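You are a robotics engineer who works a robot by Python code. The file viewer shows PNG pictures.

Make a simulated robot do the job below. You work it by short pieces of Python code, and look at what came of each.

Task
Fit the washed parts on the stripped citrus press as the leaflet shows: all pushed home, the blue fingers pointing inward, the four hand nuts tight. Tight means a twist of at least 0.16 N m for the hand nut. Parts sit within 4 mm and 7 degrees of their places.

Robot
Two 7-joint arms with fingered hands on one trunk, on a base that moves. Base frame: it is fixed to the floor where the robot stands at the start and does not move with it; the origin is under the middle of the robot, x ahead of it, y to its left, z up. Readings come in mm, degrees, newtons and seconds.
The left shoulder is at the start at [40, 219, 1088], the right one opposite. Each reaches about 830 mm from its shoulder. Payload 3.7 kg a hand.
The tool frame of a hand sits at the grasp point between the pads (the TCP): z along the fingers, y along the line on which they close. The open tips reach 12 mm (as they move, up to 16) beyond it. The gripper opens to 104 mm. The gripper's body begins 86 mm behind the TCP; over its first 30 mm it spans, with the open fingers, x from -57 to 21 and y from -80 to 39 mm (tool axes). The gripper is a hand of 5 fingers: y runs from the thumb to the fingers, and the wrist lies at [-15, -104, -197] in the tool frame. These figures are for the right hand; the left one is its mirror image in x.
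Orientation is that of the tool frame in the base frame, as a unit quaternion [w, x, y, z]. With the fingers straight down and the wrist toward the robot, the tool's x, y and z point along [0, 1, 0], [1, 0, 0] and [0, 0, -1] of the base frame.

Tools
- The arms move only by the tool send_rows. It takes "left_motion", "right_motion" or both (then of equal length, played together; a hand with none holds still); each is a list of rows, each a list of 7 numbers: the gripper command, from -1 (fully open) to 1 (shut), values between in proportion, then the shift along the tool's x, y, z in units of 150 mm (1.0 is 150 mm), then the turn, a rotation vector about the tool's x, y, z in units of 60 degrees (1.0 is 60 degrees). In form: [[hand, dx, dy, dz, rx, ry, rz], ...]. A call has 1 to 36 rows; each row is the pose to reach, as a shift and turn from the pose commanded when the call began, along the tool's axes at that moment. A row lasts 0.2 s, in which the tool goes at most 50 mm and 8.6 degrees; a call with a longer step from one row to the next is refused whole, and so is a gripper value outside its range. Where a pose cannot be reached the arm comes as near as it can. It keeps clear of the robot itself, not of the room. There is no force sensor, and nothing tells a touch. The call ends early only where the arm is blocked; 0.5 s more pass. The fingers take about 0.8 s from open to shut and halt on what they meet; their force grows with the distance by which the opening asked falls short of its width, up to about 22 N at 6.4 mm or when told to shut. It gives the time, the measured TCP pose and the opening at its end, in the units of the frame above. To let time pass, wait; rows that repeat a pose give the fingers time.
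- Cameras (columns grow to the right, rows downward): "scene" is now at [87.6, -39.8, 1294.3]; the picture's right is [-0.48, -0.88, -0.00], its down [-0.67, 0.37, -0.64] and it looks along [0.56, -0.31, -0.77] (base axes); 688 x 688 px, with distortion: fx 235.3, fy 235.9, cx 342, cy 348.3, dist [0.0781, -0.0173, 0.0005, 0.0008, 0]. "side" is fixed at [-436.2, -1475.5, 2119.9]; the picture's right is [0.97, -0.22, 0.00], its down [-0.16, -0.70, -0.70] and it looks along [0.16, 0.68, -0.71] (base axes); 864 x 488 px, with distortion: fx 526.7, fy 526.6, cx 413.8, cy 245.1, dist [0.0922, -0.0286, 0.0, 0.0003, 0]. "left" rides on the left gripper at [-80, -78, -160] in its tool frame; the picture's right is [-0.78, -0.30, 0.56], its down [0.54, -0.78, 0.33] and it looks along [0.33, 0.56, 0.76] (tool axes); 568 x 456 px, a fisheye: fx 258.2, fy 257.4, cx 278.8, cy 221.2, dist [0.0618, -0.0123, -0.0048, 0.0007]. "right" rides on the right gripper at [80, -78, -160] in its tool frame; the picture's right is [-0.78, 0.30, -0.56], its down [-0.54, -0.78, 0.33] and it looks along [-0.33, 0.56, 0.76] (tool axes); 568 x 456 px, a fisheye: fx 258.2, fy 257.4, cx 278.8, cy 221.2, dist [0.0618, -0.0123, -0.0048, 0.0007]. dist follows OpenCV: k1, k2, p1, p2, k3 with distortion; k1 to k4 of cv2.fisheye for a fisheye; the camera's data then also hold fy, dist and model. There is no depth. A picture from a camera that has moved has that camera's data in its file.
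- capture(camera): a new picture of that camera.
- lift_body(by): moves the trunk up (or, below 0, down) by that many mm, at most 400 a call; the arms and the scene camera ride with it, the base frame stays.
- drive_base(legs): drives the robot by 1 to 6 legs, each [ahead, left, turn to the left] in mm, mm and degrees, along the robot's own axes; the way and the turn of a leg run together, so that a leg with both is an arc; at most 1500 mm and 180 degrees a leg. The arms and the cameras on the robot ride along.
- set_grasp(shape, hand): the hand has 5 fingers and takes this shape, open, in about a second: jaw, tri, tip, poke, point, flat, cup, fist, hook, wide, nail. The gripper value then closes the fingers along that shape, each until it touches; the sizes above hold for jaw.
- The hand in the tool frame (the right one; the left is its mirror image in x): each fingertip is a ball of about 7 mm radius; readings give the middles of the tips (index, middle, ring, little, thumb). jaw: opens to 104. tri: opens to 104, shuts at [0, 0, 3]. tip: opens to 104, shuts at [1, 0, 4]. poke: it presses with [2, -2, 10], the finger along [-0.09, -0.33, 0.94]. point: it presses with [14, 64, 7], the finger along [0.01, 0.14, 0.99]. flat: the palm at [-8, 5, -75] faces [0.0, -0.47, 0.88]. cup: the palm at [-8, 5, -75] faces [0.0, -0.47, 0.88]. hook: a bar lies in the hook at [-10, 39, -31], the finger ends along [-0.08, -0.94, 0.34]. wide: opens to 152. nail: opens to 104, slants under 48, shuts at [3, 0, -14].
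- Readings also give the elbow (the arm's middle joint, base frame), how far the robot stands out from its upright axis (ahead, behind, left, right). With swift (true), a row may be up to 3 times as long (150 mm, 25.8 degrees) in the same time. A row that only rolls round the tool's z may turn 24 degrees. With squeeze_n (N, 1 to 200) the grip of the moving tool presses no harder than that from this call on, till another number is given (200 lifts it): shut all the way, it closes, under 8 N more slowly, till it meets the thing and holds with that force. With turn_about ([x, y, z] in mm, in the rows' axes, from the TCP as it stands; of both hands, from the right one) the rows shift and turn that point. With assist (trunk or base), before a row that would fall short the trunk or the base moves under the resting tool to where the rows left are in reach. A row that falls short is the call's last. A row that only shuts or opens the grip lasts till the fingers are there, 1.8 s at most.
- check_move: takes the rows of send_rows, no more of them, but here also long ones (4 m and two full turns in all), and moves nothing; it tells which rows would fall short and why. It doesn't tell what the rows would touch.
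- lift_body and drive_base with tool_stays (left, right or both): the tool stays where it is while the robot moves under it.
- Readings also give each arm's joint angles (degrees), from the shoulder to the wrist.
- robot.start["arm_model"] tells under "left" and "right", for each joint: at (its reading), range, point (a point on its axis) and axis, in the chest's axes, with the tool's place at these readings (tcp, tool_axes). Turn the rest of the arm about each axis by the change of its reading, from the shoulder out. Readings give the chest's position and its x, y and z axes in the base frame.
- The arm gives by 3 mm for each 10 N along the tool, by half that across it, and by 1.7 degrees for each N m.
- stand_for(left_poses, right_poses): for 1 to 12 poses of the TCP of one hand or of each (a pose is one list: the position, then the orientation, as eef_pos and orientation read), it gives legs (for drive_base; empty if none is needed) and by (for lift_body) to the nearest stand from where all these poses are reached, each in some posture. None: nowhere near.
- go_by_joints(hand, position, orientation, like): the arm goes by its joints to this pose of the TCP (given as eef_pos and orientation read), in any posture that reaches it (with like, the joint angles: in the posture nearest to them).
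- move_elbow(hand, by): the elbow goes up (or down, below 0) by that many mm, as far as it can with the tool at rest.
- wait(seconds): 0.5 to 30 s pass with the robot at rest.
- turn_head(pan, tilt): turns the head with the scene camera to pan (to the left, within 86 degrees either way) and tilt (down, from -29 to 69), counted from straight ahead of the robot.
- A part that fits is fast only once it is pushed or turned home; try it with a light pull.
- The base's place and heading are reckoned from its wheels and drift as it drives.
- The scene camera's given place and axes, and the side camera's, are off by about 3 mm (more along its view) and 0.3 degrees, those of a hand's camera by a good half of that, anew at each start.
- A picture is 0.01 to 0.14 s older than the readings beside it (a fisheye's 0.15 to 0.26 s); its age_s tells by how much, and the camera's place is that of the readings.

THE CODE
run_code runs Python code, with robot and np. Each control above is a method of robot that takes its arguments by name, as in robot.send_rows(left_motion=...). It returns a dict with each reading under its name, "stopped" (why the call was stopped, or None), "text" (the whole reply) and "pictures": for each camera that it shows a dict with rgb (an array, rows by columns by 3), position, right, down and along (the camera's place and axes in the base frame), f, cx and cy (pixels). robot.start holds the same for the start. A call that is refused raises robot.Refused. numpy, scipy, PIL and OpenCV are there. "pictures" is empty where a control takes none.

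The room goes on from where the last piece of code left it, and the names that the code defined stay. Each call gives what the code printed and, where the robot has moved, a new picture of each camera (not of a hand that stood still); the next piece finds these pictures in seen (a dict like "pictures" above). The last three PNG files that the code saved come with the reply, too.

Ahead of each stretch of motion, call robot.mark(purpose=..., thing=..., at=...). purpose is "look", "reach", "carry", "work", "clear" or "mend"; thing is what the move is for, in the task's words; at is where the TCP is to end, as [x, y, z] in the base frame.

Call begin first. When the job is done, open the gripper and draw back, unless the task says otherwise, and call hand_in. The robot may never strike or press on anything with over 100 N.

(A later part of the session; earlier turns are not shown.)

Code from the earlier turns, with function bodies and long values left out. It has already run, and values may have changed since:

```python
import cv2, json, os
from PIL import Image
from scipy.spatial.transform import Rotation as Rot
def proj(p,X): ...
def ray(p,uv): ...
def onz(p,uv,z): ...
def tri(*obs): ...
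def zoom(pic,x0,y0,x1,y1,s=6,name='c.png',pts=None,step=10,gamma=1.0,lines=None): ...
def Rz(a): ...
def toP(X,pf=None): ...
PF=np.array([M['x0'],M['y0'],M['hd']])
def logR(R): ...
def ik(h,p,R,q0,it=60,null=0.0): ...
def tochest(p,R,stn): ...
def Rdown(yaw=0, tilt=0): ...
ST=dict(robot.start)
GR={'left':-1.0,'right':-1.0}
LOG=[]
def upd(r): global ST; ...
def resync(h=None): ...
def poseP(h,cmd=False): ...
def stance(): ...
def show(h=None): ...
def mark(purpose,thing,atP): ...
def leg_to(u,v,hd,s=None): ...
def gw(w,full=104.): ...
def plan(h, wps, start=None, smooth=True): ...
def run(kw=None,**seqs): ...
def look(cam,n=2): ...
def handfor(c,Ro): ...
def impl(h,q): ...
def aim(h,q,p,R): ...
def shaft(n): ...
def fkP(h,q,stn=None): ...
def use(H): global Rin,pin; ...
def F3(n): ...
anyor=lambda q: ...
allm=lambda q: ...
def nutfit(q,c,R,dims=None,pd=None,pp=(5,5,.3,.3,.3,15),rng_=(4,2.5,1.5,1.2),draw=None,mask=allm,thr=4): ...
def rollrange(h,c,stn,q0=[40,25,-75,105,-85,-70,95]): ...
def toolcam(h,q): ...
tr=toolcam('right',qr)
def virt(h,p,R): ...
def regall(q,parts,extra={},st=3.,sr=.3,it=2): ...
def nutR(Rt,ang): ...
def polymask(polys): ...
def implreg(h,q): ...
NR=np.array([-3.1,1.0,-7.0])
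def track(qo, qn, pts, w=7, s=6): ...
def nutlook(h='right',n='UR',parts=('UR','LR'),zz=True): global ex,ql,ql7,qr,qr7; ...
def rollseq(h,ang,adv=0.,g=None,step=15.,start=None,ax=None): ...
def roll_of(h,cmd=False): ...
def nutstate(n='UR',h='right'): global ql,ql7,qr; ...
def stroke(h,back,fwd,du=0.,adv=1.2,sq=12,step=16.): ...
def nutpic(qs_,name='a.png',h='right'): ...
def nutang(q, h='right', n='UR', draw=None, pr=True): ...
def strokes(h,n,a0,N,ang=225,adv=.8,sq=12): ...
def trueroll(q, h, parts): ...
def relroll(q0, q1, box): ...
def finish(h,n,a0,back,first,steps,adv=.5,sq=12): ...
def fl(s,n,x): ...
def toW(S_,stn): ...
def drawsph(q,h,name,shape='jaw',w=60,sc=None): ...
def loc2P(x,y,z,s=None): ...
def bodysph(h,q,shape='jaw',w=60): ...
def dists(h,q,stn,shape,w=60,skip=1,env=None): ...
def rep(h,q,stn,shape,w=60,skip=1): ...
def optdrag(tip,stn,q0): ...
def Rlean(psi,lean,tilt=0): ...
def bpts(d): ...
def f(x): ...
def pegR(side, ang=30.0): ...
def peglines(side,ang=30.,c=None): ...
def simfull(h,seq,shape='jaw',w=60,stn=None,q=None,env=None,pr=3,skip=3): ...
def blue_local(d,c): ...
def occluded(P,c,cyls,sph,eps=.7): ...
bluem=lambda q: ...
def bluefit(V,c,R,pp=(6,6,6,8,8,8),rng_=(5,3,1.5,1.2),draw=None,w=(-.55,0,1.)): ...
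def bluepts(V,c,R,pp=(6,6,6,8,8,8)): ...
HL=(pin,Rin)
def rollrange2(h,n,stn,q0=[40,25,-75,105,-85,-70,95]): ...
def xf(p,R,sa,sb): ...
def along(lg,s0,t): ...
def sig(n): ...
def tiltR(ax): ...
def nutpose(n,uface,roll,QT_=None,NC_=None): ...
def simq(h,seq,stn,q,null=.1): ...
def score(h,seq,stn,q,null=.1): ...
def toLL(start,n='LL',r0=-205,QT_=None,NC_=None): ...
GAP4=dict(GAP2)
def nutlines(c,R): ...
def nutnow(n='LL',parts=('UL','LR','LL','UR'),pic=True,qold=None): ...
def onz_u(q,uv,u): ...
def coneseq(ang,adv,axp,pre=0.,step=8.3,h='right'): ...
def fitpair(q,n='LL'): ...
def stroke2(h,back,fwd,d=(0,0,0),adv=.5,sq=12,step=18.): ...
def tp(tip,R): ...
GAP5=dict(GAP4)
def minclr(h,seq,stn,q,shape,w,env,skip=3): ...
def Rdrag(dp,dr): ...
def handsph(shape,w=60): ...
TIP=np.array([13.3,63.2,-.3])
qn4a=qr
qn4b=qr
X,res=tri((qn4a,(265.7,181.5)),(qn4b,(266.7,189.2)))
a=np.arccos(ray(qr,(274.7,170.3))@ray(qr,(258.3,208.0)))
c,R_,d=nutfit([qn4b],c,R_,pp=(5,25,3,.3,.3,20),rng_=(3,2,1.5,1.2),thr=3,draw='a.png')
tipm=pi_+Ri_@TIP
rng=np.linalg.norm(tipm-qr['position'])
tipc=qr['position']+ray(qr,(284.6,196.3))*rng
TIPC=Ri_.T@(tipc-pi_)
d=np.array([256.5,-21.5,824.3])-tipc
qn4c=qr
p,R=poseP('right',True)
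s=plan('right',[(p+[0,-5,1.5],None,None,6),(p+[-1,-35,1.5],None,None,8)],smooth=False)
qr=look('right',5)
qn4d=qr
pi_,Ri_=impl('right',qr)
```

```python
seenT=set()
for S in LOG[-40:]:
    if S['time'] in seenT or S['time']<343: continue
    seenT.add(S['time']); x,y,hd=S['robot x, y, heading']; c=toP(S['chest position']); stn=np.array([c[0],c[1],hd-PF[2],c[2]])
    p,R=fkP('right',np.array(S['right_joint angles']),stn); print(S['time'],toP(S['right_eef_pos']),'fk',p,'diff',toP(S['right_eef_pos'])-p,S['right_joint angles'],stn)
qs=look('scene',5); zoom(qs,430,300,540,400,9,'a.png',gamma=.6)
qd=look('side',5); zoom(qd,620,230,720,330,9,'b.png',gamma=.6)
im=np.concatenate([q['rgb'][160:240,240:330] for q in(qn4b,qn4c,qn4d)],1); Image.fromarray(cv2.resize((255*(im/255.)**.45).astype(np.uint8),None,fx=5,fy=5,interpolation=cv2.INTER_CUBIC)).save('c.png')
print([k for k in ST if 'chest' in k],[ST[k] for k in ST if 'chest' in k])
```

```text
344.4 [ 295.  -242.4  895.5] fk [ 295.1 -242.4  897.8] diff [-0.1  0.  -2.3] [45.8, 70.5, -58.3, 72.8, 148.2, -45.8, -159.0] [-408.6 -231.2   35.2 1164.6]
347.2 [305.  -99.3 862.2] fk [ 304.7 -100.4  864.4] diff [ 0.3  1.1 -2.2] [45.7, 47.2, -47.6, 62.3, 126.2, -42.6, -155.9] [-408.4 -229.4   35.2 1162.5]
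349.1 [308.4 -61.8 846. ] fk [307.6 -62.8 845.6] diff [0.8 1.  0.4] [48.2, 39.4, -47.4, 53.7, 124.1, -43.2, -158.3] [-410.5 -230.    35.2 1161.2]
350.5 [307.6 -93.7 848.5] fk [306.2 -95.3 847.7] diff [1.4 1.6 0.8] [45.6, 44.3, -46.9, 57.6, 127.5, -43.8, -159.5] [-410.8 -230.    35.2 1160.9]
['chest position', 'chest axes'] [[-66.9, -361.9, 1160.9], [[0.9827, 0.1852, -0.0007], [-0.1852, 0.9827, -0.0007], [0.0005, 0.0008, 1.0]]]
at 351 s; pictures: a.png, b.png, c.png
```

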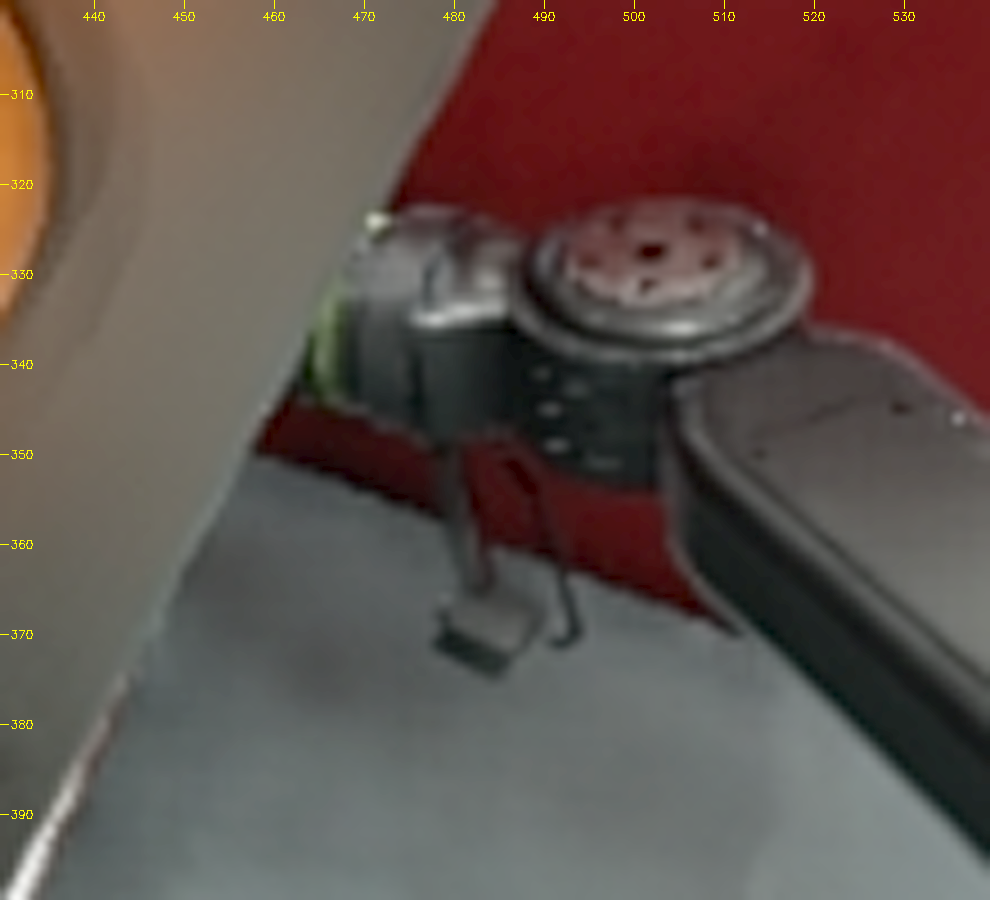

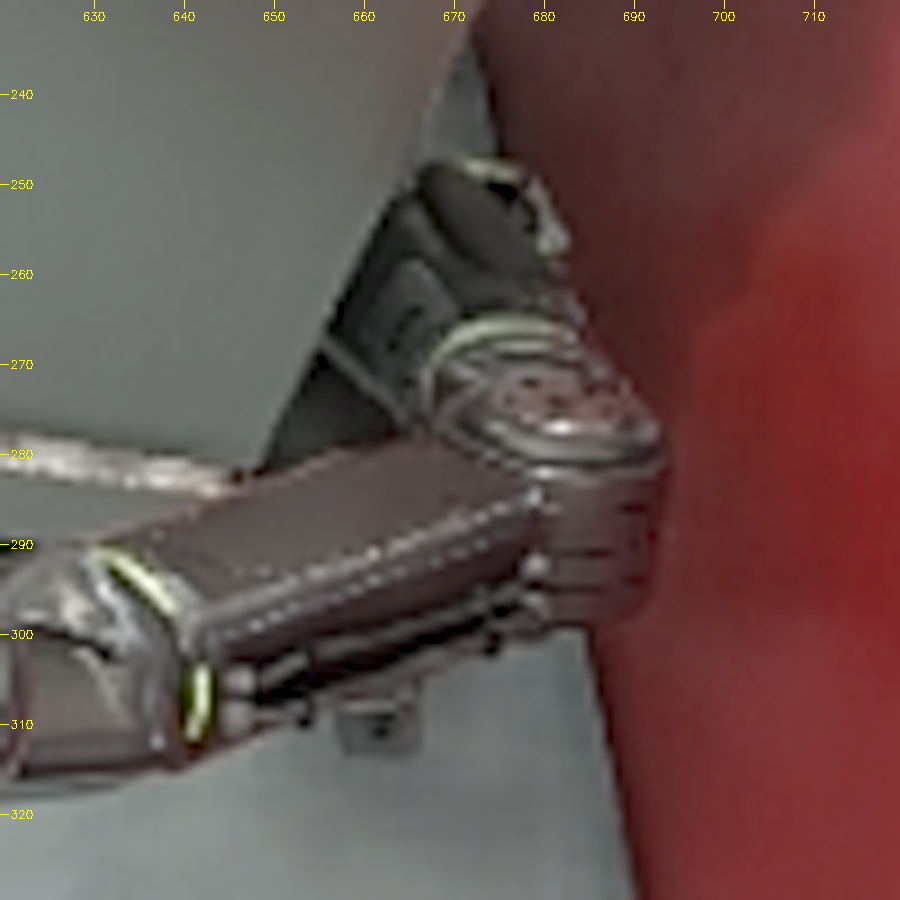

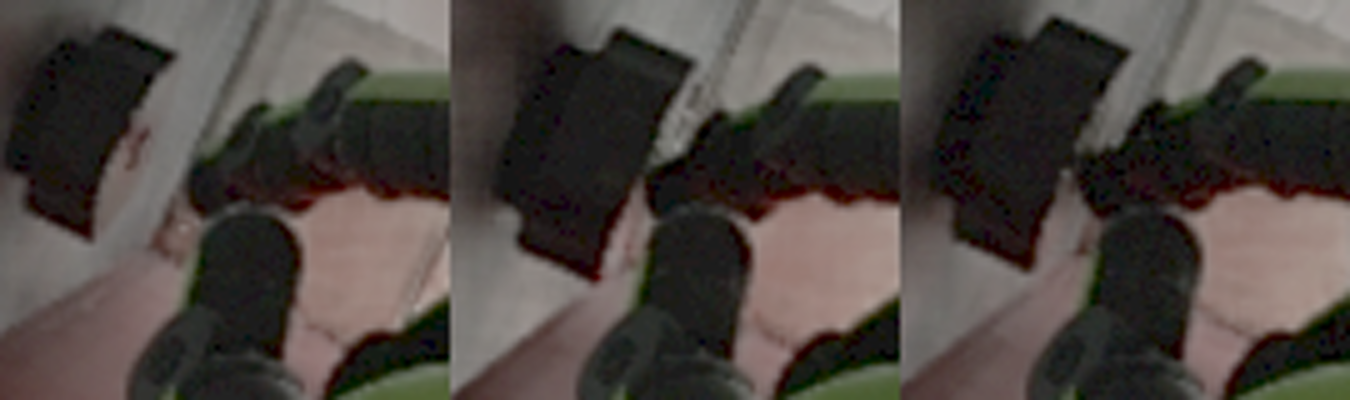

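```python
p,R=poseP('right',True); tc=p+R@TIP; print('cmd tip',tc)
def tpz(u,v,Rr): return tp((u,v,tc[2]),Rr)
sD=plan('right',[(*tpz(259,-150,Rdrag(6,-6)),None,12),(*tpz(254,-205,Rdrag(10,-13)),None,12),(*tpz(240,-268,Rdrag(14,-22)),None,12)]); print(len(sD))
qe=simfull('right',sD,shape='point',env=GAP5,pr=2,skip=1)
print([round(float((s_[1]@np.array([3.8,-31.9,-26.5]))[2]),1) for s_ in sD[::3]])
stn=stance()
for N in((240,-268),(245,-250),(232,-280)):
    for psi in(40,55,70):
        R_=Rdown(psi); pg=np.array([*N,821.])-R_@[-2.6,-1.3,-6]
        q,e=ik('right',*tochest(pg,R_,stn),[55,50,-55,80,85,-60,-30],60,.1)
        print(N,psi,np.round(q).astype(int).tolist(),round(e,1),rep('right',q,stn,'jaw',58,3))
```

```text
cmd tip [261.4 -55.9 825.4]
20
   0 [309, -107, 844] [42, 43, -39, 57, 121, -47, -158] 0.1 chest 174 [('wall', 14, 37), ('body', 22, 21)]
   2 [308, -131, 844] [37, 43, -29, 59, 113, -52, -155] 0.0 chest 172 [('wall', 14, 37), ('body', 22, 21)]
   4 [307, -154, 844] [34, 42, -20, 61, 108, -57, -153] 0.0 chest 171 [('wall', 15, 37), ('body', 22, 44)]
   6 [307, -178, 844] [31, 42, -14, 62, 104, -61, -152] 0.0 chest 171 [('wall', 15, 37), ('body', 22, 44)]
   8 [305, -201, 843] [28, 43, -9, 63, 101, -64, -150] 0.0 chest 172 [('wall', 15, 37), ('plate', 21, 44)]
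   10 [303, -224, 842] [26, 44, -5, 64, 99, -67, -147] 0.0 chest 175 [('wall', 15, 40), ('counter', 25, 46)]
   12 [301, -246, 841] [24, 45, -2, 64, 98, -69, -144] 0.0 chest 178 [('wall', 15, 40), ('counter', 26, 46)]
   14 [296, -269, 839] [22, 46, 1, 66, 98, -71, -141] 0.0 chest 181 [('wall', 18, 40), ('counter', 26, 46)]
   16 [291, -291, 838] [19, 48, 3, 67, 98, -72, -138] 0.0 chest 185 [('wall', 20, 40), ('counter', 27, 46)]
   18 [286, -310, 837] [17, 49, 5, 67, 98, -74, -136] 0.0 chest 188 [('wall', 23, 40), ('counter', 27, 46)]
   19 [285, -313, 837] [17, 49, 6, 67, 97, -74, -136] 0.0 chest 188 [('wall', 23, 40), ('counter', 27, 46)]
[10.5, 11.2, 11.8, 12.8, 13.9, 14.7, 15.5]
(240, -268) 40 [40, 69, -54, 93, 60, -44, 22] 0.0 {'counter': (8, 48), 'wall': (3, 46), 'body': (38, 28), 'plate': (55, 24)}
(240, -268) 55 [39, 68, -51, 87, 78, -43, -8] 0.0 {'counter': (8, 48), 'wall': (7, 46), 'body': (48, 24), 'plate': (50, 24)}
(240, -268) 70 [39, 65, -46, 80, 92, -50, -35] 0.0 {'counter': (8, 48), 'wall': (14, 46), 'body': (42, 38), 'plate': (39, 37)}
(245, -250) 40 [42, 66, -54, 91, 59, -46, 22] 0.0 {'counter': (8, 48), 'wall': (-2, 46), 'body': (20, 28), 'plate': (50, 24)}
(245, -250) 55 [42, 65, -52, 86, 76, -45, -6] 0.0 {'counter': (8, 48), 'wall': (2, 46), 'body': (39, 24), 'plate': (45, 24)}
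(245, -250) 70 [41, 62, -47, 78, 90, -51, -34] 0.0 {'counter': (8, 48), 'wall': (9, 46), 'body': (34, 24), 'plate': (39, 50)}
(232, -280) 40 [38, 72, -53, 95, 60, -43, 23] 0.0 {'counter': (8, 48), 'wall': (11, 46), 'body': (50, 28), 'plate': (58, 24)}
(232, -280) 55 [37, 71, -51, 90, 79, -42, -8] 0.0 {'counter': (8, 48), 'wall': (15, 46), 'body': (54, 24), 'plate': (50, 37)}
(232, -280) 70 [36, 68, -46, 83, 94, -49, -35] 0.0 {'counter': (8, 48), 'wall': (22, 46), 'body': (41, 37), 'plate': (35, 37)}
at 351 s; pictures: none, as the robot has not moved
```

```python
mark('work','hand nut 4',tpz(226,-285,Rdrag(16,-24))[0])
sD=plan('right',[(*tpz(257,-150,Rdrag(6,-6)),None,12),(*tpz(252,-195,Rdrag(9,-12)),None,12)])
print(minclr('right',sD,stance(),np.array(ST['right_joint angles'],float),'point',0,GAP5,1))
r=run(right=sD); show('right'); print(rep('right',np.array(ST['right_joint angles']),stance(),'point'),ST['right_fingertips'])
qr=look('right',5); qn4e=qr; pi_,Ri_=impl('right',qr); print('tip',pi_+Ri_@TIPC)
zoom(qr,240,160,330,240,10,'a.png',pts=[pi_+Ri_@TIPC],gamma=.5)
```

```text
(15, 'wall', 0, 37)
right P [ 298.7 -236.2  843.2] err [-0.5  0.2  2.4] [ 0.5  0.1 -0.3] w 0.0 q [  35.   62.  -42.   66.  134.  -50. -154.] elb [  -7.1 -547.7 1037.1] (208, 'wall', 29)
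stance [-410.6 -230.5   35.2 1161.5] t 354.0
{'counter': (30, 46), 'wall': (20, 40), 'body': (28, 45), 'plate': (23, 45)} [[13.8, 67.7, -0.7], [-9.8, -7.0, -56.9], [-25.1, -10.1, -63.4], [-37.3, -9.4, -67.8], [17.1, 31.3, -26.8]]
tip [ 246.6 -196.2  828.8]
at 354 s; pictures: scene, right, side, a.png
```

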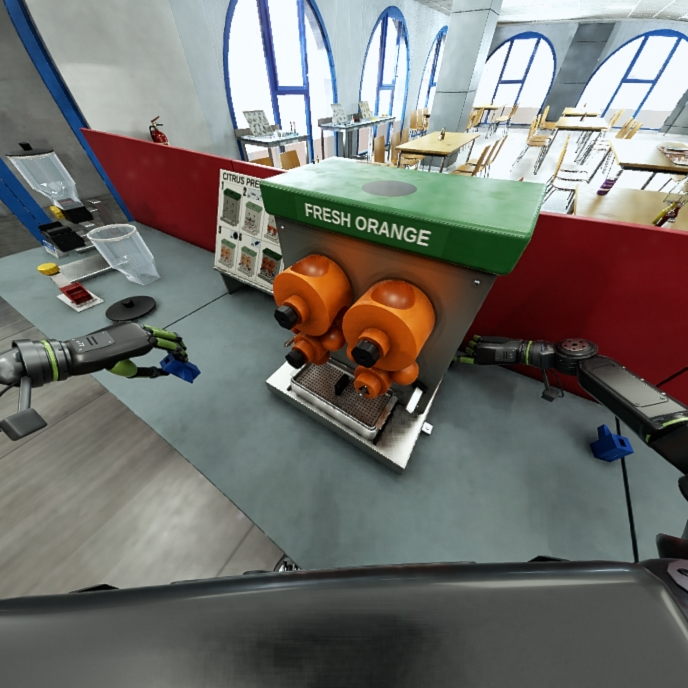

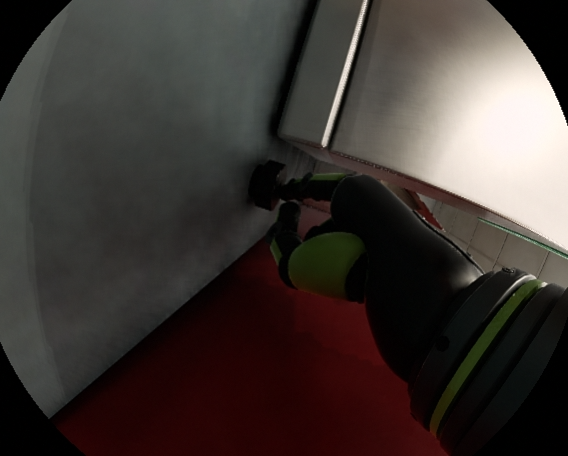

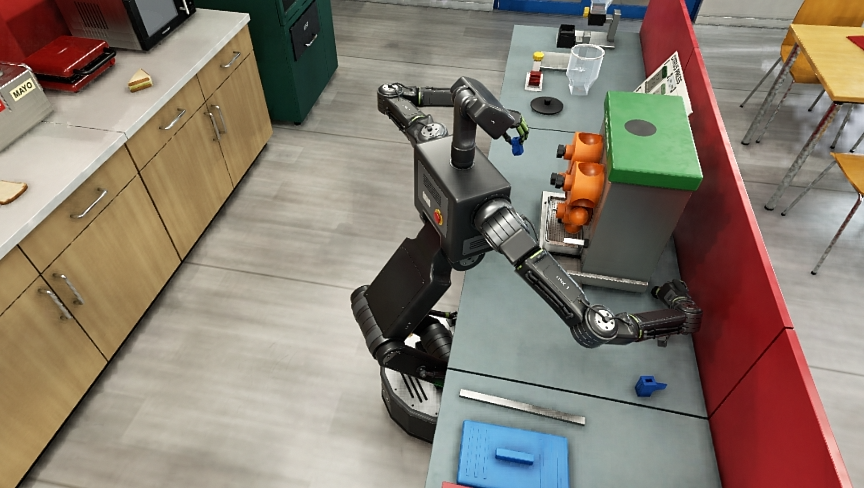

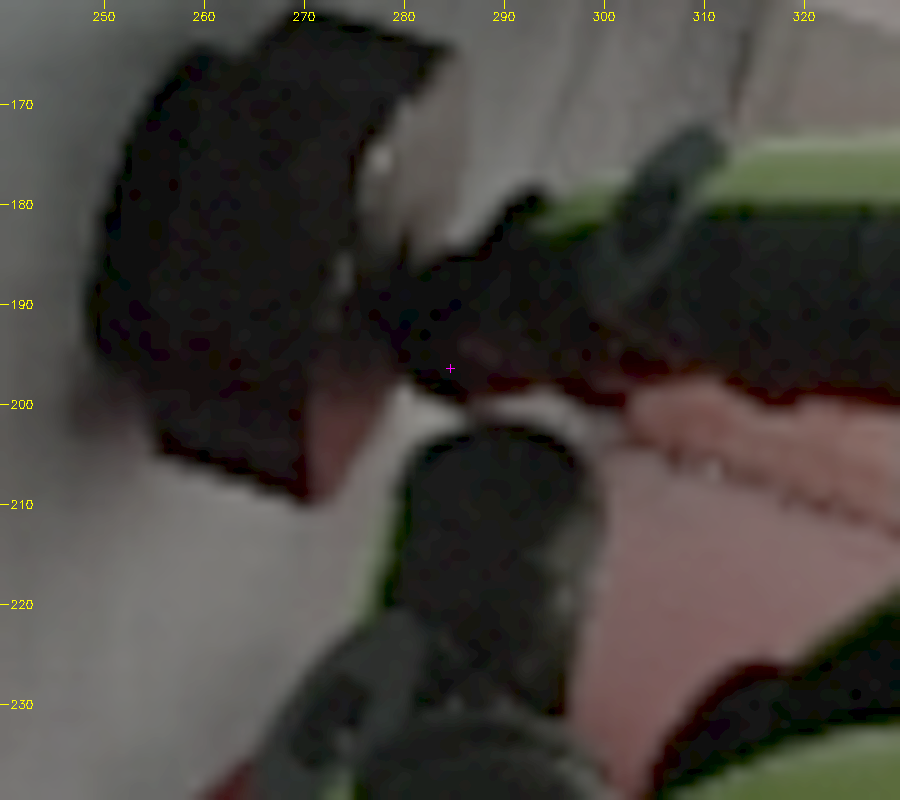

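```python
Re_=Rdrag(16,-24)
sD=plan('right',[(*tpz(247,-235,Rdrag(12,-17)),None,12),(*tpz(229,-290,Re_),None,12)])
pe,_=tpz(229,-290,Re_)
sE=plan('right',[(pe+[0,2,7],None,None,7),(pe+[-4,0,35],None,None,20),((205,-300,905),Rdown(72),None,30)],start=sD[-1])
qn=np.array(ST['right_joint angles'],float)
print(len(sD),len(sE),minclr('right',sD+sE,stance(),qn,'point',0,{k:v for k,v in GAP5.items() if k!='counter'},1))
qe=simfull('right',sD+sE,shape='point',env=GAP5,pr=3,skip=1)
print(rep('right',qe,stance(),'jaw',104,3))
```

```text
11 14 (18, 'wall', 0, 40)
   0 [298, -247, 840] [32, 60, -35, 65, 128, -53, -151] 0.1 chest 208 [('wall', 18, 40), ('counter', 26, 46)]
   3 [293, -278, 839] [23, 58, -20, 66, 118, -59, -144] 0.0 chest 206 [('wall', 20, 40), ('counter', 27, 46)]
   6 [284, -306, 838] [17, 57, -8, 69, 111, -64, -139] 0.0 chest 205 [('wall', 26, 40), ('counter', 27, 46)]
   9 [275, -333, 837] [12, 57, 0, 70, 107, -68, -135] 0.0 chest 205 [('blue2', 22, 28), ('counter', 28, 46)]
   12 [273, -334, 846] [11, 55, 4, 72, 103, -71, -132] 0.0 chest 202 [('blue2', 30, 28), ('wall', 33, 40)]
   15 [263, -331, 875] [9, 57, 7, 80, 100, -70, -117] 0.0 chest 206 [('wall', 39, 40), ('counter', 71, 46)]
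   18 [241, -319, 887] [8, 61, 4, 89, 94, -66, -82] 0.0 chest 212 [('wall', 45, 39), ('body', 60, 50)]
   21 [219, -308, 898] [13, 65, -2, 93, 88, -67, -50] 0.0 chest 211 [('body', 43, 50), ('wall', 50, 39)]
   24 [205, -300, 905] [19, 66, -8, 94, 86, -70, -30] 0.0 chest 211 [('body', 35, 50), ('wall', 53, 38)]
{'wall': (42, 46), 'body': (28, 37), 'plate': (59, 50)}
at 354 s; pictures: none, as the robot has not moved
```

```python
Re_=Rdrag(19,-24)
sD=plan('right',[(*tpz(247,-235,Rdrag(13,-17)),None,12),(*tpz(229,-290,Re_),None,12)])
pe,_=tpz(229,-290,Re_)
r=run(right=sD)
sE=plan('right',[(pe+[0,2,7],None,None,7),(pe+[-4,0,35],None,None,20),((208,-305,900),Rdown(70),None,30)])
mark('reach','hand nut 4',[224,-284,815])
if not r.get('stopped'):
    r=run(right=sE); show('right')
    if not r.get('stopped'):
        r=upd(robot.set_grasp(shape='jaw',hand='right')); GR['right']=-1.; print(ST['right_fingertips'],ST['right_width'])
qr=look('right',5)
uv=proj(qr,[224,-284,821])[0]; zoom(qr,uv[0]-50,uv[1]-50,uv[0]+50,uv[1]+50,8,'a.png',pts=[[224,-284,821]],gamma=.55)
```

```text
right P [ 206.4 -305.6  901.1] err [-1.6 -0.6  1.1] [-0.2 -0.2 -0. ] w 95.9 q [ 44.  82. -50.  96. 100. -51. -29.] elb [ -27.5 -608.2 1126.7] (207, 'wall', 79)
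stance [-408.9 -230.9   35.2 1163.5] t 360.1
[[6.3, 58.2, 3.0], [-11.4, 55.4, 3.9], [-25.9, 53.4, 2.2], [-43.6, 47.0, -14.0], [1.1, -55.3, 2.6]] 95.4
at 361 s; pictures: scene, right, side, a.png
```

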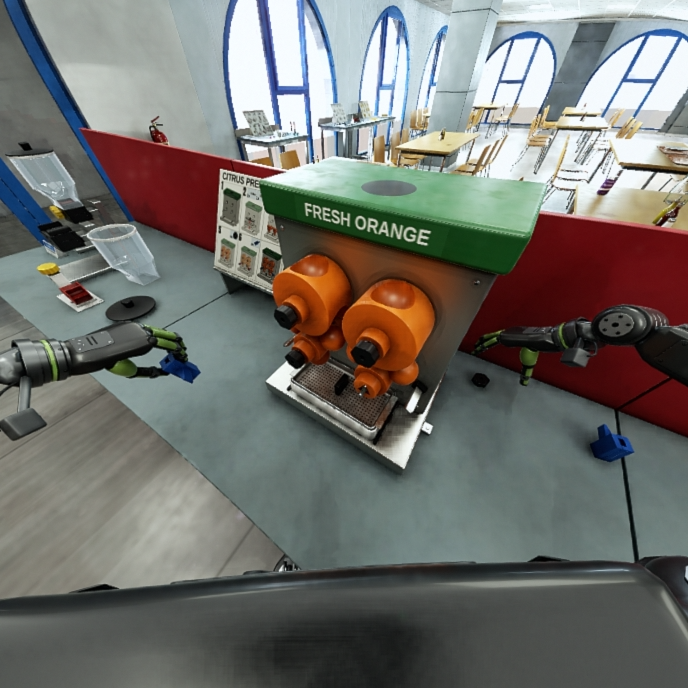

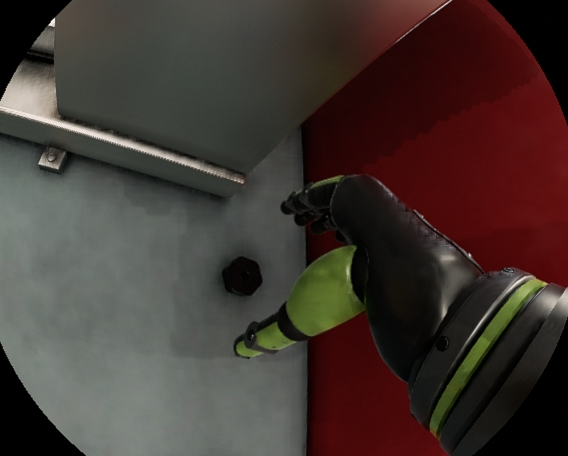

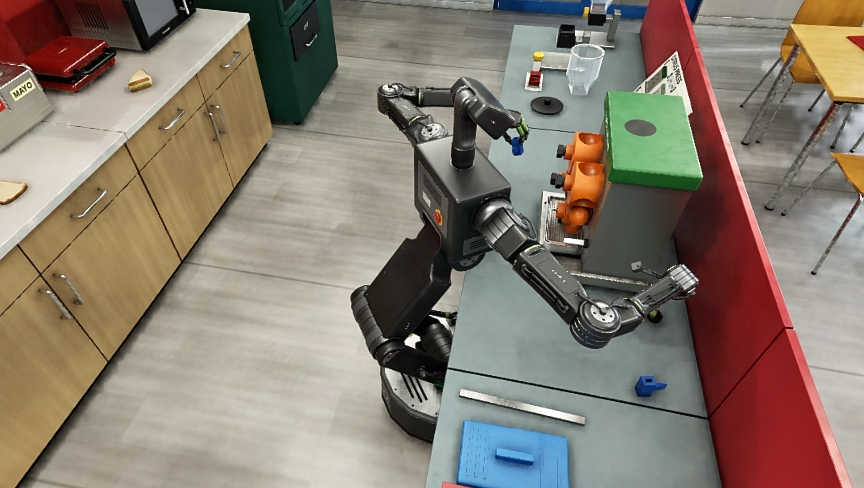

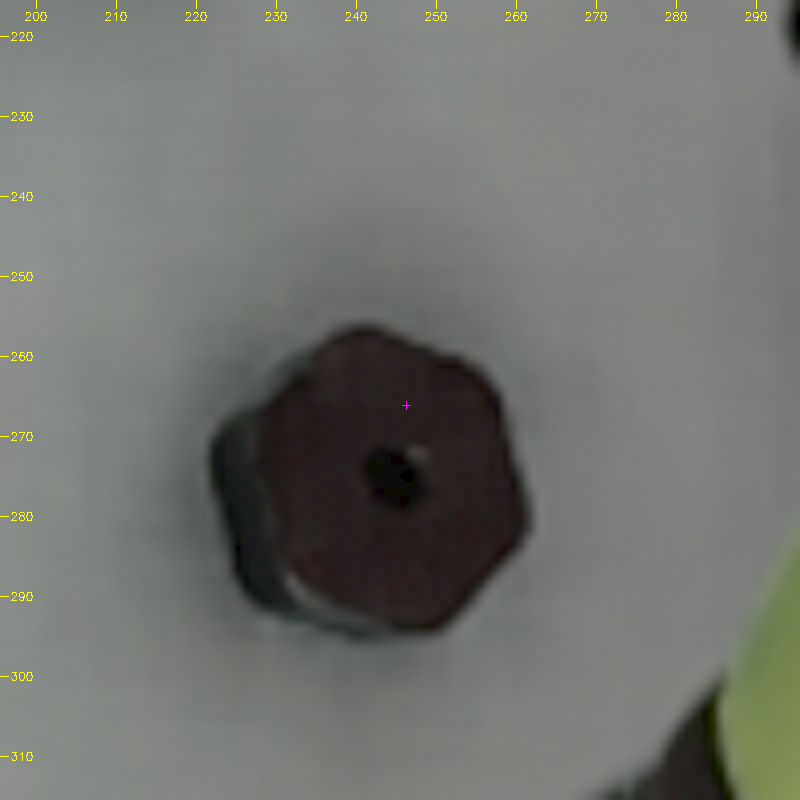

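```python
X=onz(qr,(245,275),821.); print(X)
C=np.array([onz(qr,uv,821.) for uv in((241,256),(256,262.5),(262,281),(249.5,294.7),(232,289),(227.5,269))]); cc=C.mean(0); an=np.degrees(np.arctan2(*(C-cc)[:,1::-1].T))%60; print(cc,np.round(an))
c,R_,d=nutfit(qr,X,Rz(np.median(an)),draw='a.png',thr=2); N4c=c.copy(); N4c[2]=821
ca=np.degrees(np.arctan2(R_[1,0],R_[0,0]))%60
for psi in(ca+60,ca+30,ca):
    Rg_=Rdown(psi); pg=N4c-Rg_@np.array([-3.1,1.,-6.3]); q,e=ik('right',*tochest(pg,Rg_,stance()),ST['right_joint angles'],60,.1)
    print(round(psi),pg,np.round(q).astype(int).tolist(),rep('right',q,stance(),'jaw',56,3))
```

```text
[ 223.1 -293.6  821. ]
[ 223.  -293.9  821. ] [46. 52. 50. 48. 50. 50.]
part c [ 223.8 -293.6  818.9] axis [-0.004, 0.001, 1.0] x [0.643, 0.766, 0.002] dims [20.2  1.   0.  14.   4.4] n 120 med 0.14
  corner at 50.0
110 [ 221.2 -295.6  814.7] [46, 59, -46, 62, 106, -78, -85] {'counter': (8, 48), 'wall': (6, 14), 'body': (41, 40), 'plate': (31, 40)}
80 [ 220.6 -294.   814.7] [36, 69, -45, 80, 103, -53, -51] {'counter': (8, 48), 'wall': (39, 46), 'body': (43, 37), 'plate': (33, 37)}
50 [ 220.8 -292.4  814.7] [38, 75, -55, 95, 74, -38, 4] {'counter': (8, 48), 'wall': (24, 46), 'plate': (55, 37)}
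at 361 s; pictures: a.png
```

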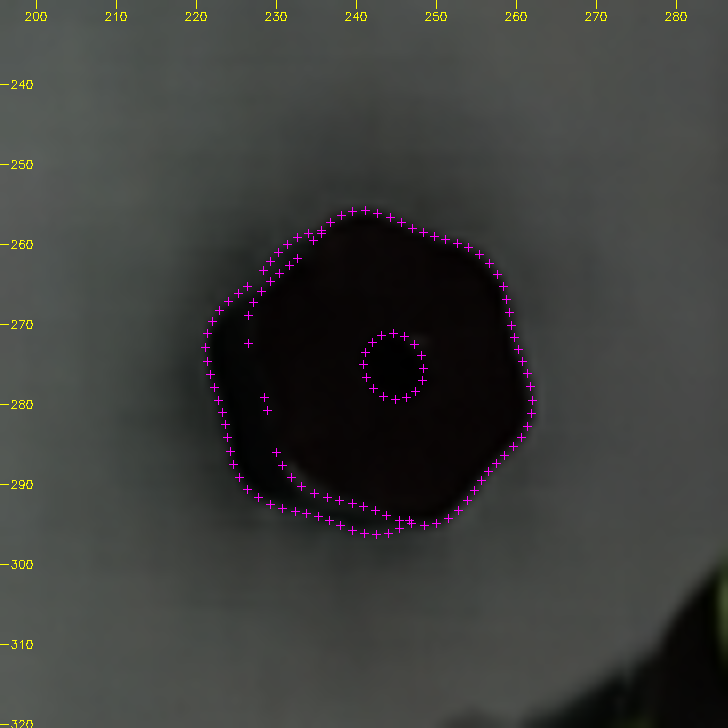

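```python
N4c=np.array([223.1,-293.7,821.]); Rg_=Rdown(80); tgt=N4c-Rg_@np.array([-3.1,1.,-6.0])
pg,Rg=aim('right',qr,tgt,Rg_); print(pg)
s=plan('right',[(pg+[0,0,32],Rg,gw(58),22),(pg,Rg,gw(56),12)])
print(minclr('right',s[:2],stance(),np.array(ST['right_joint angles'],float),'jaw',100,GAP5),minclr('right',s[2:],stance(),np.array(ST['right_joint angles'],float),'jaw',70,{k:v for k,v in GAP5.items() if k!='counter'}))
mark('reach','hand nut 4',pg)
r=run(right=s); show('right')
qr=look('right',4); pi_,Ri_=impl('right',qr); print(pi_-tgt,ST['right_fingertips'])
zoom(qr,220,215,340,335,7,'a.png',pts=[N4c],gamma=.5)
```

```text
[ 221.9 -293.2  815.2]
(29, 'body', 1, 37) (28, 'plate', 3, 37)
right P [ 219.6 -294.8  816.1] err [-2.3 -1.7  0.9] [-0.2  0.3 -0.2] w 55.6 q [ 40.  70. -52.  80. 106. -52. -52.] elb [  -7.2 -574.9 1080.2] (208, 'wall', 48)
stance [-409.1 -229.2   35.2 1165.3] t 362.9
[-1.5 -1.2  0.9] [[6.1, 35.6, 4.2], [-10.7, 34.8, 4.1], [-26.7, 35.7, 1.0], [-42.8, 38.3, -12.0], [-0.4, -36.1, 3.5]]
at 363 s; pictures: scene, right, side, a.png
```

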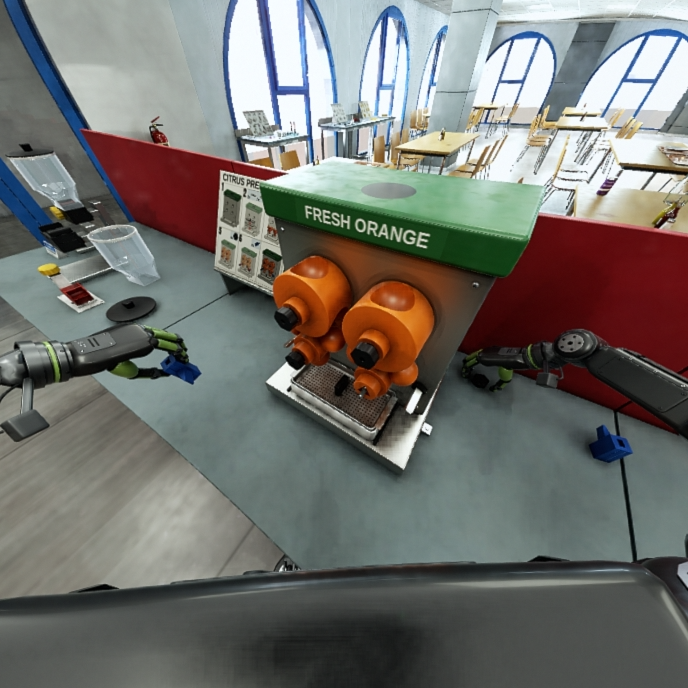

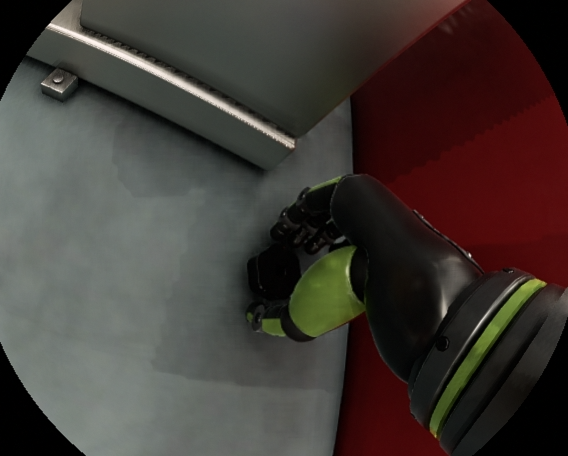

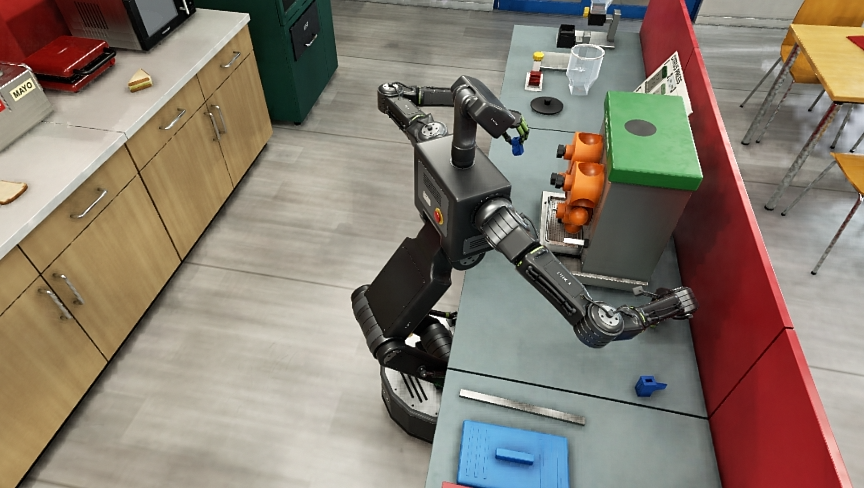

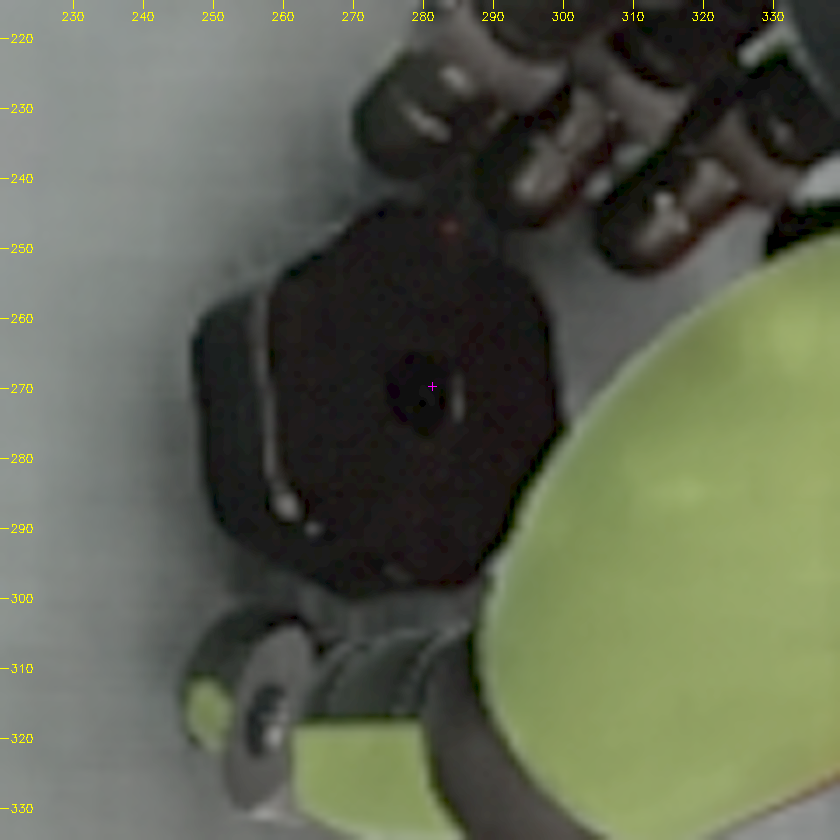

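```python
p,R=poseP('right',True)
r=run({'squeeze_n':12},right=[(p,R,1.0),(p,R,1.0)]); print(ST['right_width'],ST['right_fingertips'])
q4g=look('right',3); pi_,Ri_=impl('right',q4g); t=dict(tr); t['rgb']=q4g['rgb']
zt=(Ri_.T@(np.array([223,-293.7,821.])-pi_))[2]; print('top in tool z',zt)
if 28<ST['right_width']<42:
    mark('carry','hand nut 4',shaft('LR')+[-122,0,0])
    s=plan('right',[(p+[-2,-3,30],None,None,14),((150,-385,945),Rlean(76,-6),None,35)])
    print(minclr('right',s,stance(),np.array(ST['right_joint angles'],float),'jaw',36,{k:v for k,v in GAP5.items() if k!='counter'}))
    r=run(right=s); show('right'); print(ST['right_fingertips'])
qr=look('right',4); t=dict(tr); t['rgb']=qr['rgb']
R0=np.array([[1.,0,0],[0,-1,0],[0,0,-1]]); d=ray(t,(280,270)); c0=t['position']+d*((zt-t['position'][2])/d[2])
c,Rn,d_=nutfit(t,c0,R0,pp=(3,3,.2,5,5,15),thr=3)
zoom(t,235,230,325,315,9,'a.png',lines=nutlines(c,Rn),gamma=.55)
```

```text
35.0 [[6.3, 24.4, 4.0], [-11.1, 25.0, 4.8], [-27.5, 19.5, 1.3], [-43.5, 20.9, -11.6], [1.3, -25.0, 1.7]]
top in tool z -4.97752839777293
(39, 'wall', 0, 47)
right P [ 148.5 -387.1  945.2] err [-1.5 -2.1  0.2] [-0.   0.5  0. ] w 33.6 q [ 41. 106. -55. 110. 121. -42. -49.] elb [-103.  -664.2 1223.4] (197, 'wall', 149)
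stance [-411.4 -231.    35.2 1161.7] t 367.2
[[5.5, 23.2, 4.0], [-10.3, 24.5, 3.9], [-27.8, 17.5, 1.4], [-42.2, 19.7, -12.7], [1.3, -25.0, 1.7]]
part c [-4.6  3.3 -4.9] axis [0.032, 0.041, -0.999] x [0.999, 0.024, 0.033] dims [20.2  1.1  0.  14.   4.4] n 102 med 0.23
  corner at 1.4
at 367 s; pictures: scene, right, side, a.png
```

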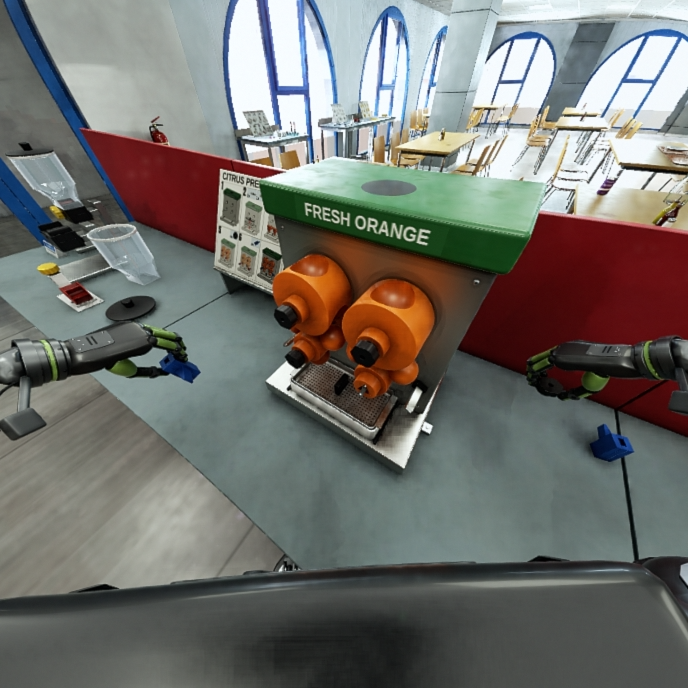

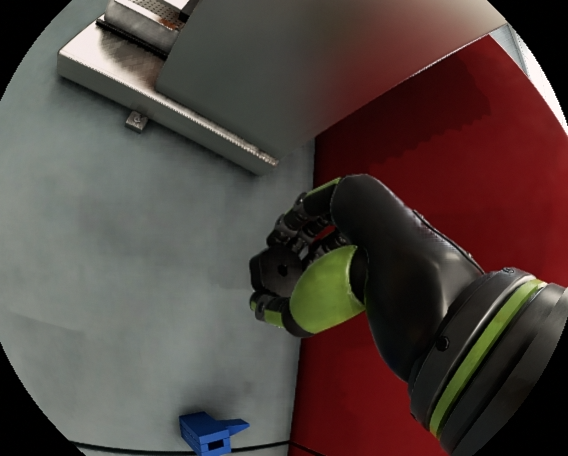

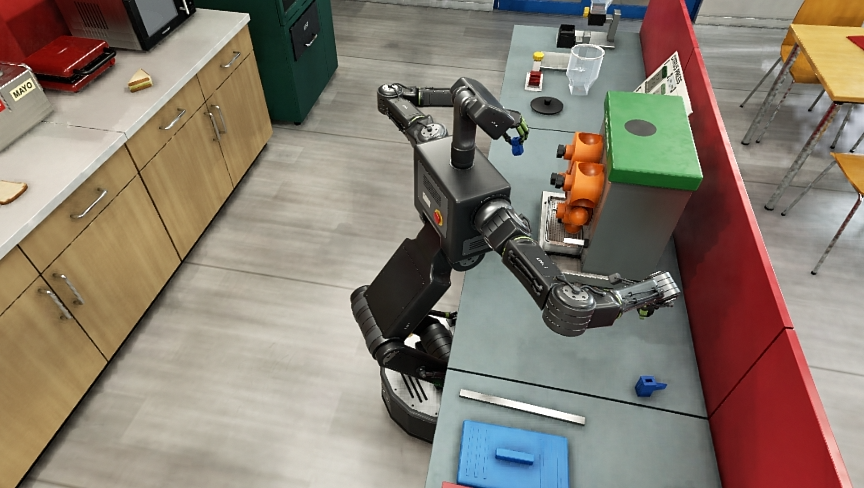

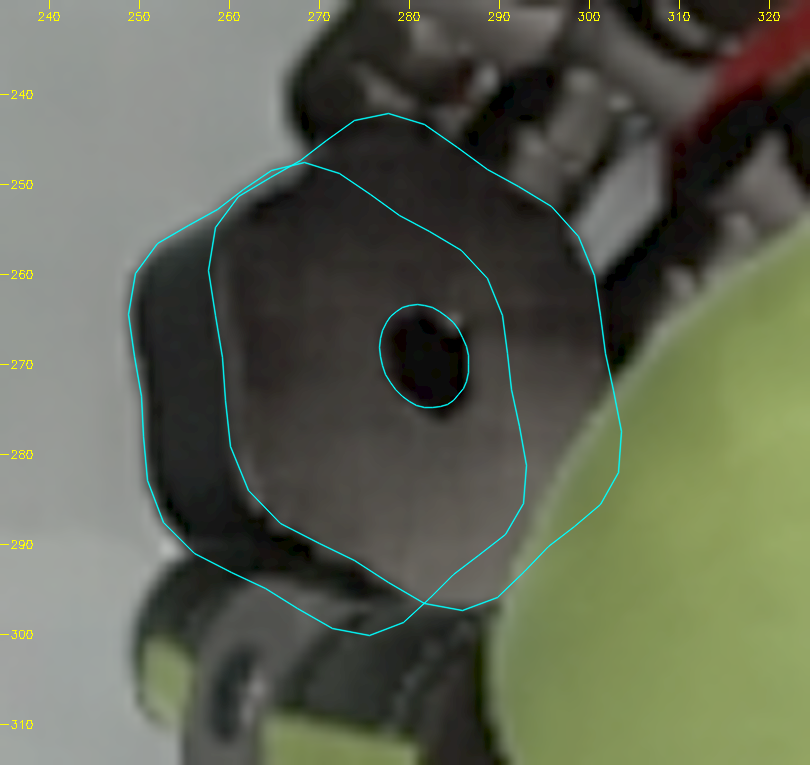

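```python
qb2a=qr; qb2s=look('scene',4); stB2=stance()
d=ray(t,(282.3,270)); NC=t['position']+d*((-5.5-t['position'][2])/d[2]); NAX=np.array([0,0,-1.]); QT=np.eye(3); print(NC)
def toLR(start,r0=-200):
    pe,Re=nutpose('LR',-155,r0,np.eye(3)); p0,R0=start[:2]; rv=logR(R0.T@Re)
    return plan('right',[((p0+pe)/2*[0,1,1]+[-215,0,0],R0@Rot.from_rotvec(.4*rv).as_matrix(),None,40),(pe+[-45,-55,0],R0@Rot.from_rotvec(.75*rv).as_matrix(),None,40),(pe,Re,None,25)],start=start)
use(HL); cL=F3('pegLt')*[0,1,1]
pL1,RL1=handfor(cL+[-150,0,0],pegR('L')); pL2,_=handfor(cL+[-69.5,0,0],pegR('L')); print(pL1,pL2,np.round(RL1,2).tolist())
qcur=np.array(ST['right_joint angles'],float); qlc=np.array(ST['left_joint angles'],float)
bk=[(*nutpose('LR',-128,ro,np.eye(3),NR),1.) for ro in list(np.arange(-200,26,18.75))+list(np.arange(25,-201,-18.75))+list(np.arange(-200,26,18.75))]
for u,v,hd in((-680,-75,13),(-660,-75,10),(-660,-50,8),(-650,-40,5),(-660,-100,13)):
    stn=np.array([u,v,hd,1161.]); pa,Ra=xf(*poseP('right'),stance(),stn)
    s5=toLR((pa,Ra,1.)); a,q1=score('right',s5,stn,qcur); b,q2=score('right',bk,stn,q1)
    pl,Rl=xf(*poseP('left'),stance(),stn); sl=plan('left',[(pL1,RL1,None,35),(pL2,RL1,None,10)],start=(pl,Rl,1.)); cL_,q3=score('left',sl,stn,qlc)
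    print(u,v,hd,np.round(pa),np.round(pl),'\n  R',a,'\n  R',b,'\n  L',len(sl),cL_,np.round(q3).astype(int).tolist(),'LR in left pic',proj(virt('left',pl,Rl),shaft('LR')+[-150,0,0])[0])
```

```text
[-5.   2.6 -5.5]
[-138.4  157.8  952.8] [-57.9 157.8 952.8] [[-0.36, -0.02, 0.93], [0.81, 0.49, 0.32], [-0.46, 0.87, -0.16]]
-680 -75 13 [-221. -431.  945.] [-343.  326.  999.] 
  R {'q6': -45, 'ch': 133, 'mg': 10, 'e': np.float64(0.0), 'dq': 11} 
  R {'q6': -38, 'ch': 64, 'mg': 12, 'e': np.float64(0.0), 'dq': 27} 
  L 22 {'q6': -10, 'ch': 72, 'mg': 12, 'e': np.float64(0.0), 'dq': 69} [38, 6, -57, 67, -81, -74, 131] LR in left pic [356.5  36.7]
-660 -75 10 [-220. -455.  945.] [-303.  308.  999.] 
  R {'q6': -45, 'ch': 124, 'mg': 10, 'e': np.float64(0.0), 'dq': 11} 
  R {'q6': -39, 'ch': 59, 'mg': 11, 'e': np.float64(0.0), 'dq': 28} 
  L 22 {'q6': -10, 'ch': 79, 'mg': 4, 'e': np.float64(0.1), 'dq': 65} [33, 10, -54, 76, -82, -75, 127] LR in left pic [357.8  40.4]
-660 -50 8 [-234. -445.  945.] [-290.  320.  999.] 
  R {'q6': -45, 'ch': 129, 'mg': 10, 'e': np.float64(0.0), 'dq': 11} 
  R {'q6': -30, 'ch': 60, 'mg': 13, 'e': np.float64(0.0), 'dq': 29} 
  L 22 {'q6': -10, 'ch': 73, 'mg': 5, 'e': np.float64(0.1), 'dq': 62} [32, 9, -53, 77, -84, -76, 125] LR in left pic [359.   38.5]
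-650 -40 5 [-245. -457.  945.] [-261.  310.  999.] 
  R {'q6': -45, 'ch': 126, 'mg': 11, 'e': np.float64(0.0), 'dq': 11} 
  R {'q6': -22, 'ch': 56, 'mg': 14, 'e': np.float64(0.0), 'dq': 32} 
  L 22 {'q6': -10, 'ch': 74, 'mg': 2, 'e': np.float64(0.1), 'dq': 57} [28, 10, -50, 81, -86, -77, 122] LR in left pic [359.2  41.1]
-660 -100 13 [-201. -456.  945.] [-323.  301.  999.] 
  R {'q6': -45, 'ch': 120, 'mg': 9, 'e': np.float64(0.0), 'dq': 12} 
  R {'q6': -44, 'ch': 60, 'mg': 8, 'e': np.float64(0.0), 'dq': 27} 
  L 22 {'q6': -9, 'ch': 83, 'mg': 5, 'e': np.float64(0.1), 'dq': 70} [35, 11, -56, 74, -81, -73, 129] LR in left pic [358.  40.]
at 367 s; pictures: none, as the robot has not moved
```

```python
SLR=np.array([-665,-72,11,1161.]); s0=stance(); lg=leg_to(*SLR[:3]); print(lg); ok=True
for tt in np.linspace(0,1,7):
    s=along(lg,s0,tt); o=[]
    for h,w in(('left',22),('right',36)):
        q=np.array(ST[h+'_joint angles']); D=dists(h,q,s,'jaw',w,1,GAP4); k=min(D,key=lambda k:D[k].min()); o.append((k,round(D[k].min()),np.round(fkP(h,q,s)[0]).tolist())); ok&=D[k].min()>60
    print(np.round(s),o,round(np.hypot(s[0]+335,s[1]+523)))
if ok:
    r=upd(robot.drive_base(legs=[lg])); resync(); show()
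    qr=look('right',3); ql=look('left',3); qs=look('scene',4)
    qr2=regall(qr,['UR','LR','LL'],it=1); ql2=regall(ql,['UL','LL','LR'],it=1); qs2=regall(qs,['UL','UR','LL','LR'],it=1)
    s5=toLR(poseP('right',True)+(1.,)); print(len(s5)); qe=simfull('right',s5,w=36,env=GAP4,pr=2)
```

```text
[-172.11042411943168, 247.69110650695586, -24.230744081188213]
[-411. -231.   35. 1162.] [('rot', 172, [-252.0, 268.0, 999.0]), ('wall', 118, [146.0, -387.0, 947.0])] 302
[-458. -212.   31. 1162.] [('rot', 185, [-264.0, 275.0, 999.0]), ('counter', 136, [87.0, -407.0, 947.0])] 334
[-503. -190.   27. 1162.] [('counter', 195, [-275.0, 282.0, 999.0]), ('counter', 136, [27.0, -423.0, 947.0])] 373
[-547. -165.   23. 1162.] [('counter', 195, [-286.0, 290.0, 999.0]), ('counter', 136, [-34.0, -434.0, 947.0])] 416
[-588. -137.   19. 1162.] [('counter', 195, [-296.0, 299.0, 999.0]), ('counter', 136, [-96.0, -442.0, 947.0])] 462
[-628. -106.   15. 1162.] [('counter', 195, [-306.0, 308.0, 999.0]), ('counter', 136, [-158.0, -445.0, 947.0])] 510
[-665.  -72.   11. 1162.] [('counter', 195, [-315.0, 318.0, 999.0]), ('counter', 136, [-221.0, -443.0, 947.0])] 559
left P [-319.3  317.9  997.8] err [0. 0. 0.] [0. 0. 0.] w 20.8 q [ 108.   98. -111.  123.  110.  -32.  -38.] elb [-757.8  456.1 1147.5] (210, 'counter', 280)
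right P [-215.9 -440.1  946.4] err [0. 0. 0.] [0. 0. 0.] w 33.6 q [ 41. 106. -55. 110. 120. -42. -49.] elb [-557.  -591.1 1224.8] (196, 'counter', 261)
stance [-665.4  -73.2   11.8 1162.3] t 369.7
reg [ 0.4  1.4 -1.7] [-0.09, -0.04, -0.12] res [[-0.3, -0.1], [0.0, -0.0], [0.3, 0.1]]
reg [-3.3  2.  -0.7] [0.07, 0.15, -0.17] res [[-0.3, 0.1], [-0.1, 0.1], [0.9, -0.2]]
reg [-1.6 -0.2  1.8] [0.03, 0.07, 0.01] res [[0.1, -0.3], [0.1, -0.4], [-0.2, 0.4], [0.0, 0.5]]
21
   0 [-216, -418, 950] [39, 104, -50, 115, 110, -44, -43] 0.0 chest 198 [('counter', 146, 48), ('plate', 218, 37)]
   2 [-216, -373, 957] [37, 96, -39, 123, 90, -56, -32] 0.0 chest 203 [('counter', 150, 36), ('pegR', 184, 46)]
   4 [-215, -328, 964] [41, 79, -34, 129, 75, -79, -30] 0.0 chest 198 [('rot', 143, 47), ('pegR', 144, 46)]
   6 [-215, -284, 971] [54, 65, -45, 132, 65, -95, -32] 0.0 chest 168 [('rot', 118, 46), ('LR', 119, 47)]
   8 [-212, -243, 979] [67, 55, -61, 133, 60, -103, -34] 0.0 chest 149 [('LR', 93, 46), ('rot', 106, 49)]
   10 [-206, -208, 987] [81, 46, -78, 131, 59, -105, -36] 0.0 chest 143 [('LR', 76, 45), ('rot', 98, 49)]
   12 [-200, -173, 995] [92, 37, -93, 128, 59, -105, -39] 0.0 chest 143 [('LR', 60, 49), ('rot', 98, 48)]
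   14 [-193, -139, 1003] [101, 27, -105, 125, 60, -102, -44] 0.0 chest 149 [('LR', 52, 48), ('UR', 89, 52)]
   16 [-176, -115, 1004] [106, 20, -114, 122, 58, -99, -52] 0.0 chest 139 [('LR', 39, 48), ('UR', 69, 52)]
   18 [-158, -93, 1004] [108, 15, -120, 120, 54, -97, -63] 0.0 chest 130 [('LR', 21, 52), ('UR', 60, 52)]
   20 [-150, -82, 1004] [108, 14, -122, 119, 51, -96, -69] 0.0 chest 128 [('LR', 12, 50), ('rot', 56, 50)]
at 370 s; pictures: scene, right, left, side
```

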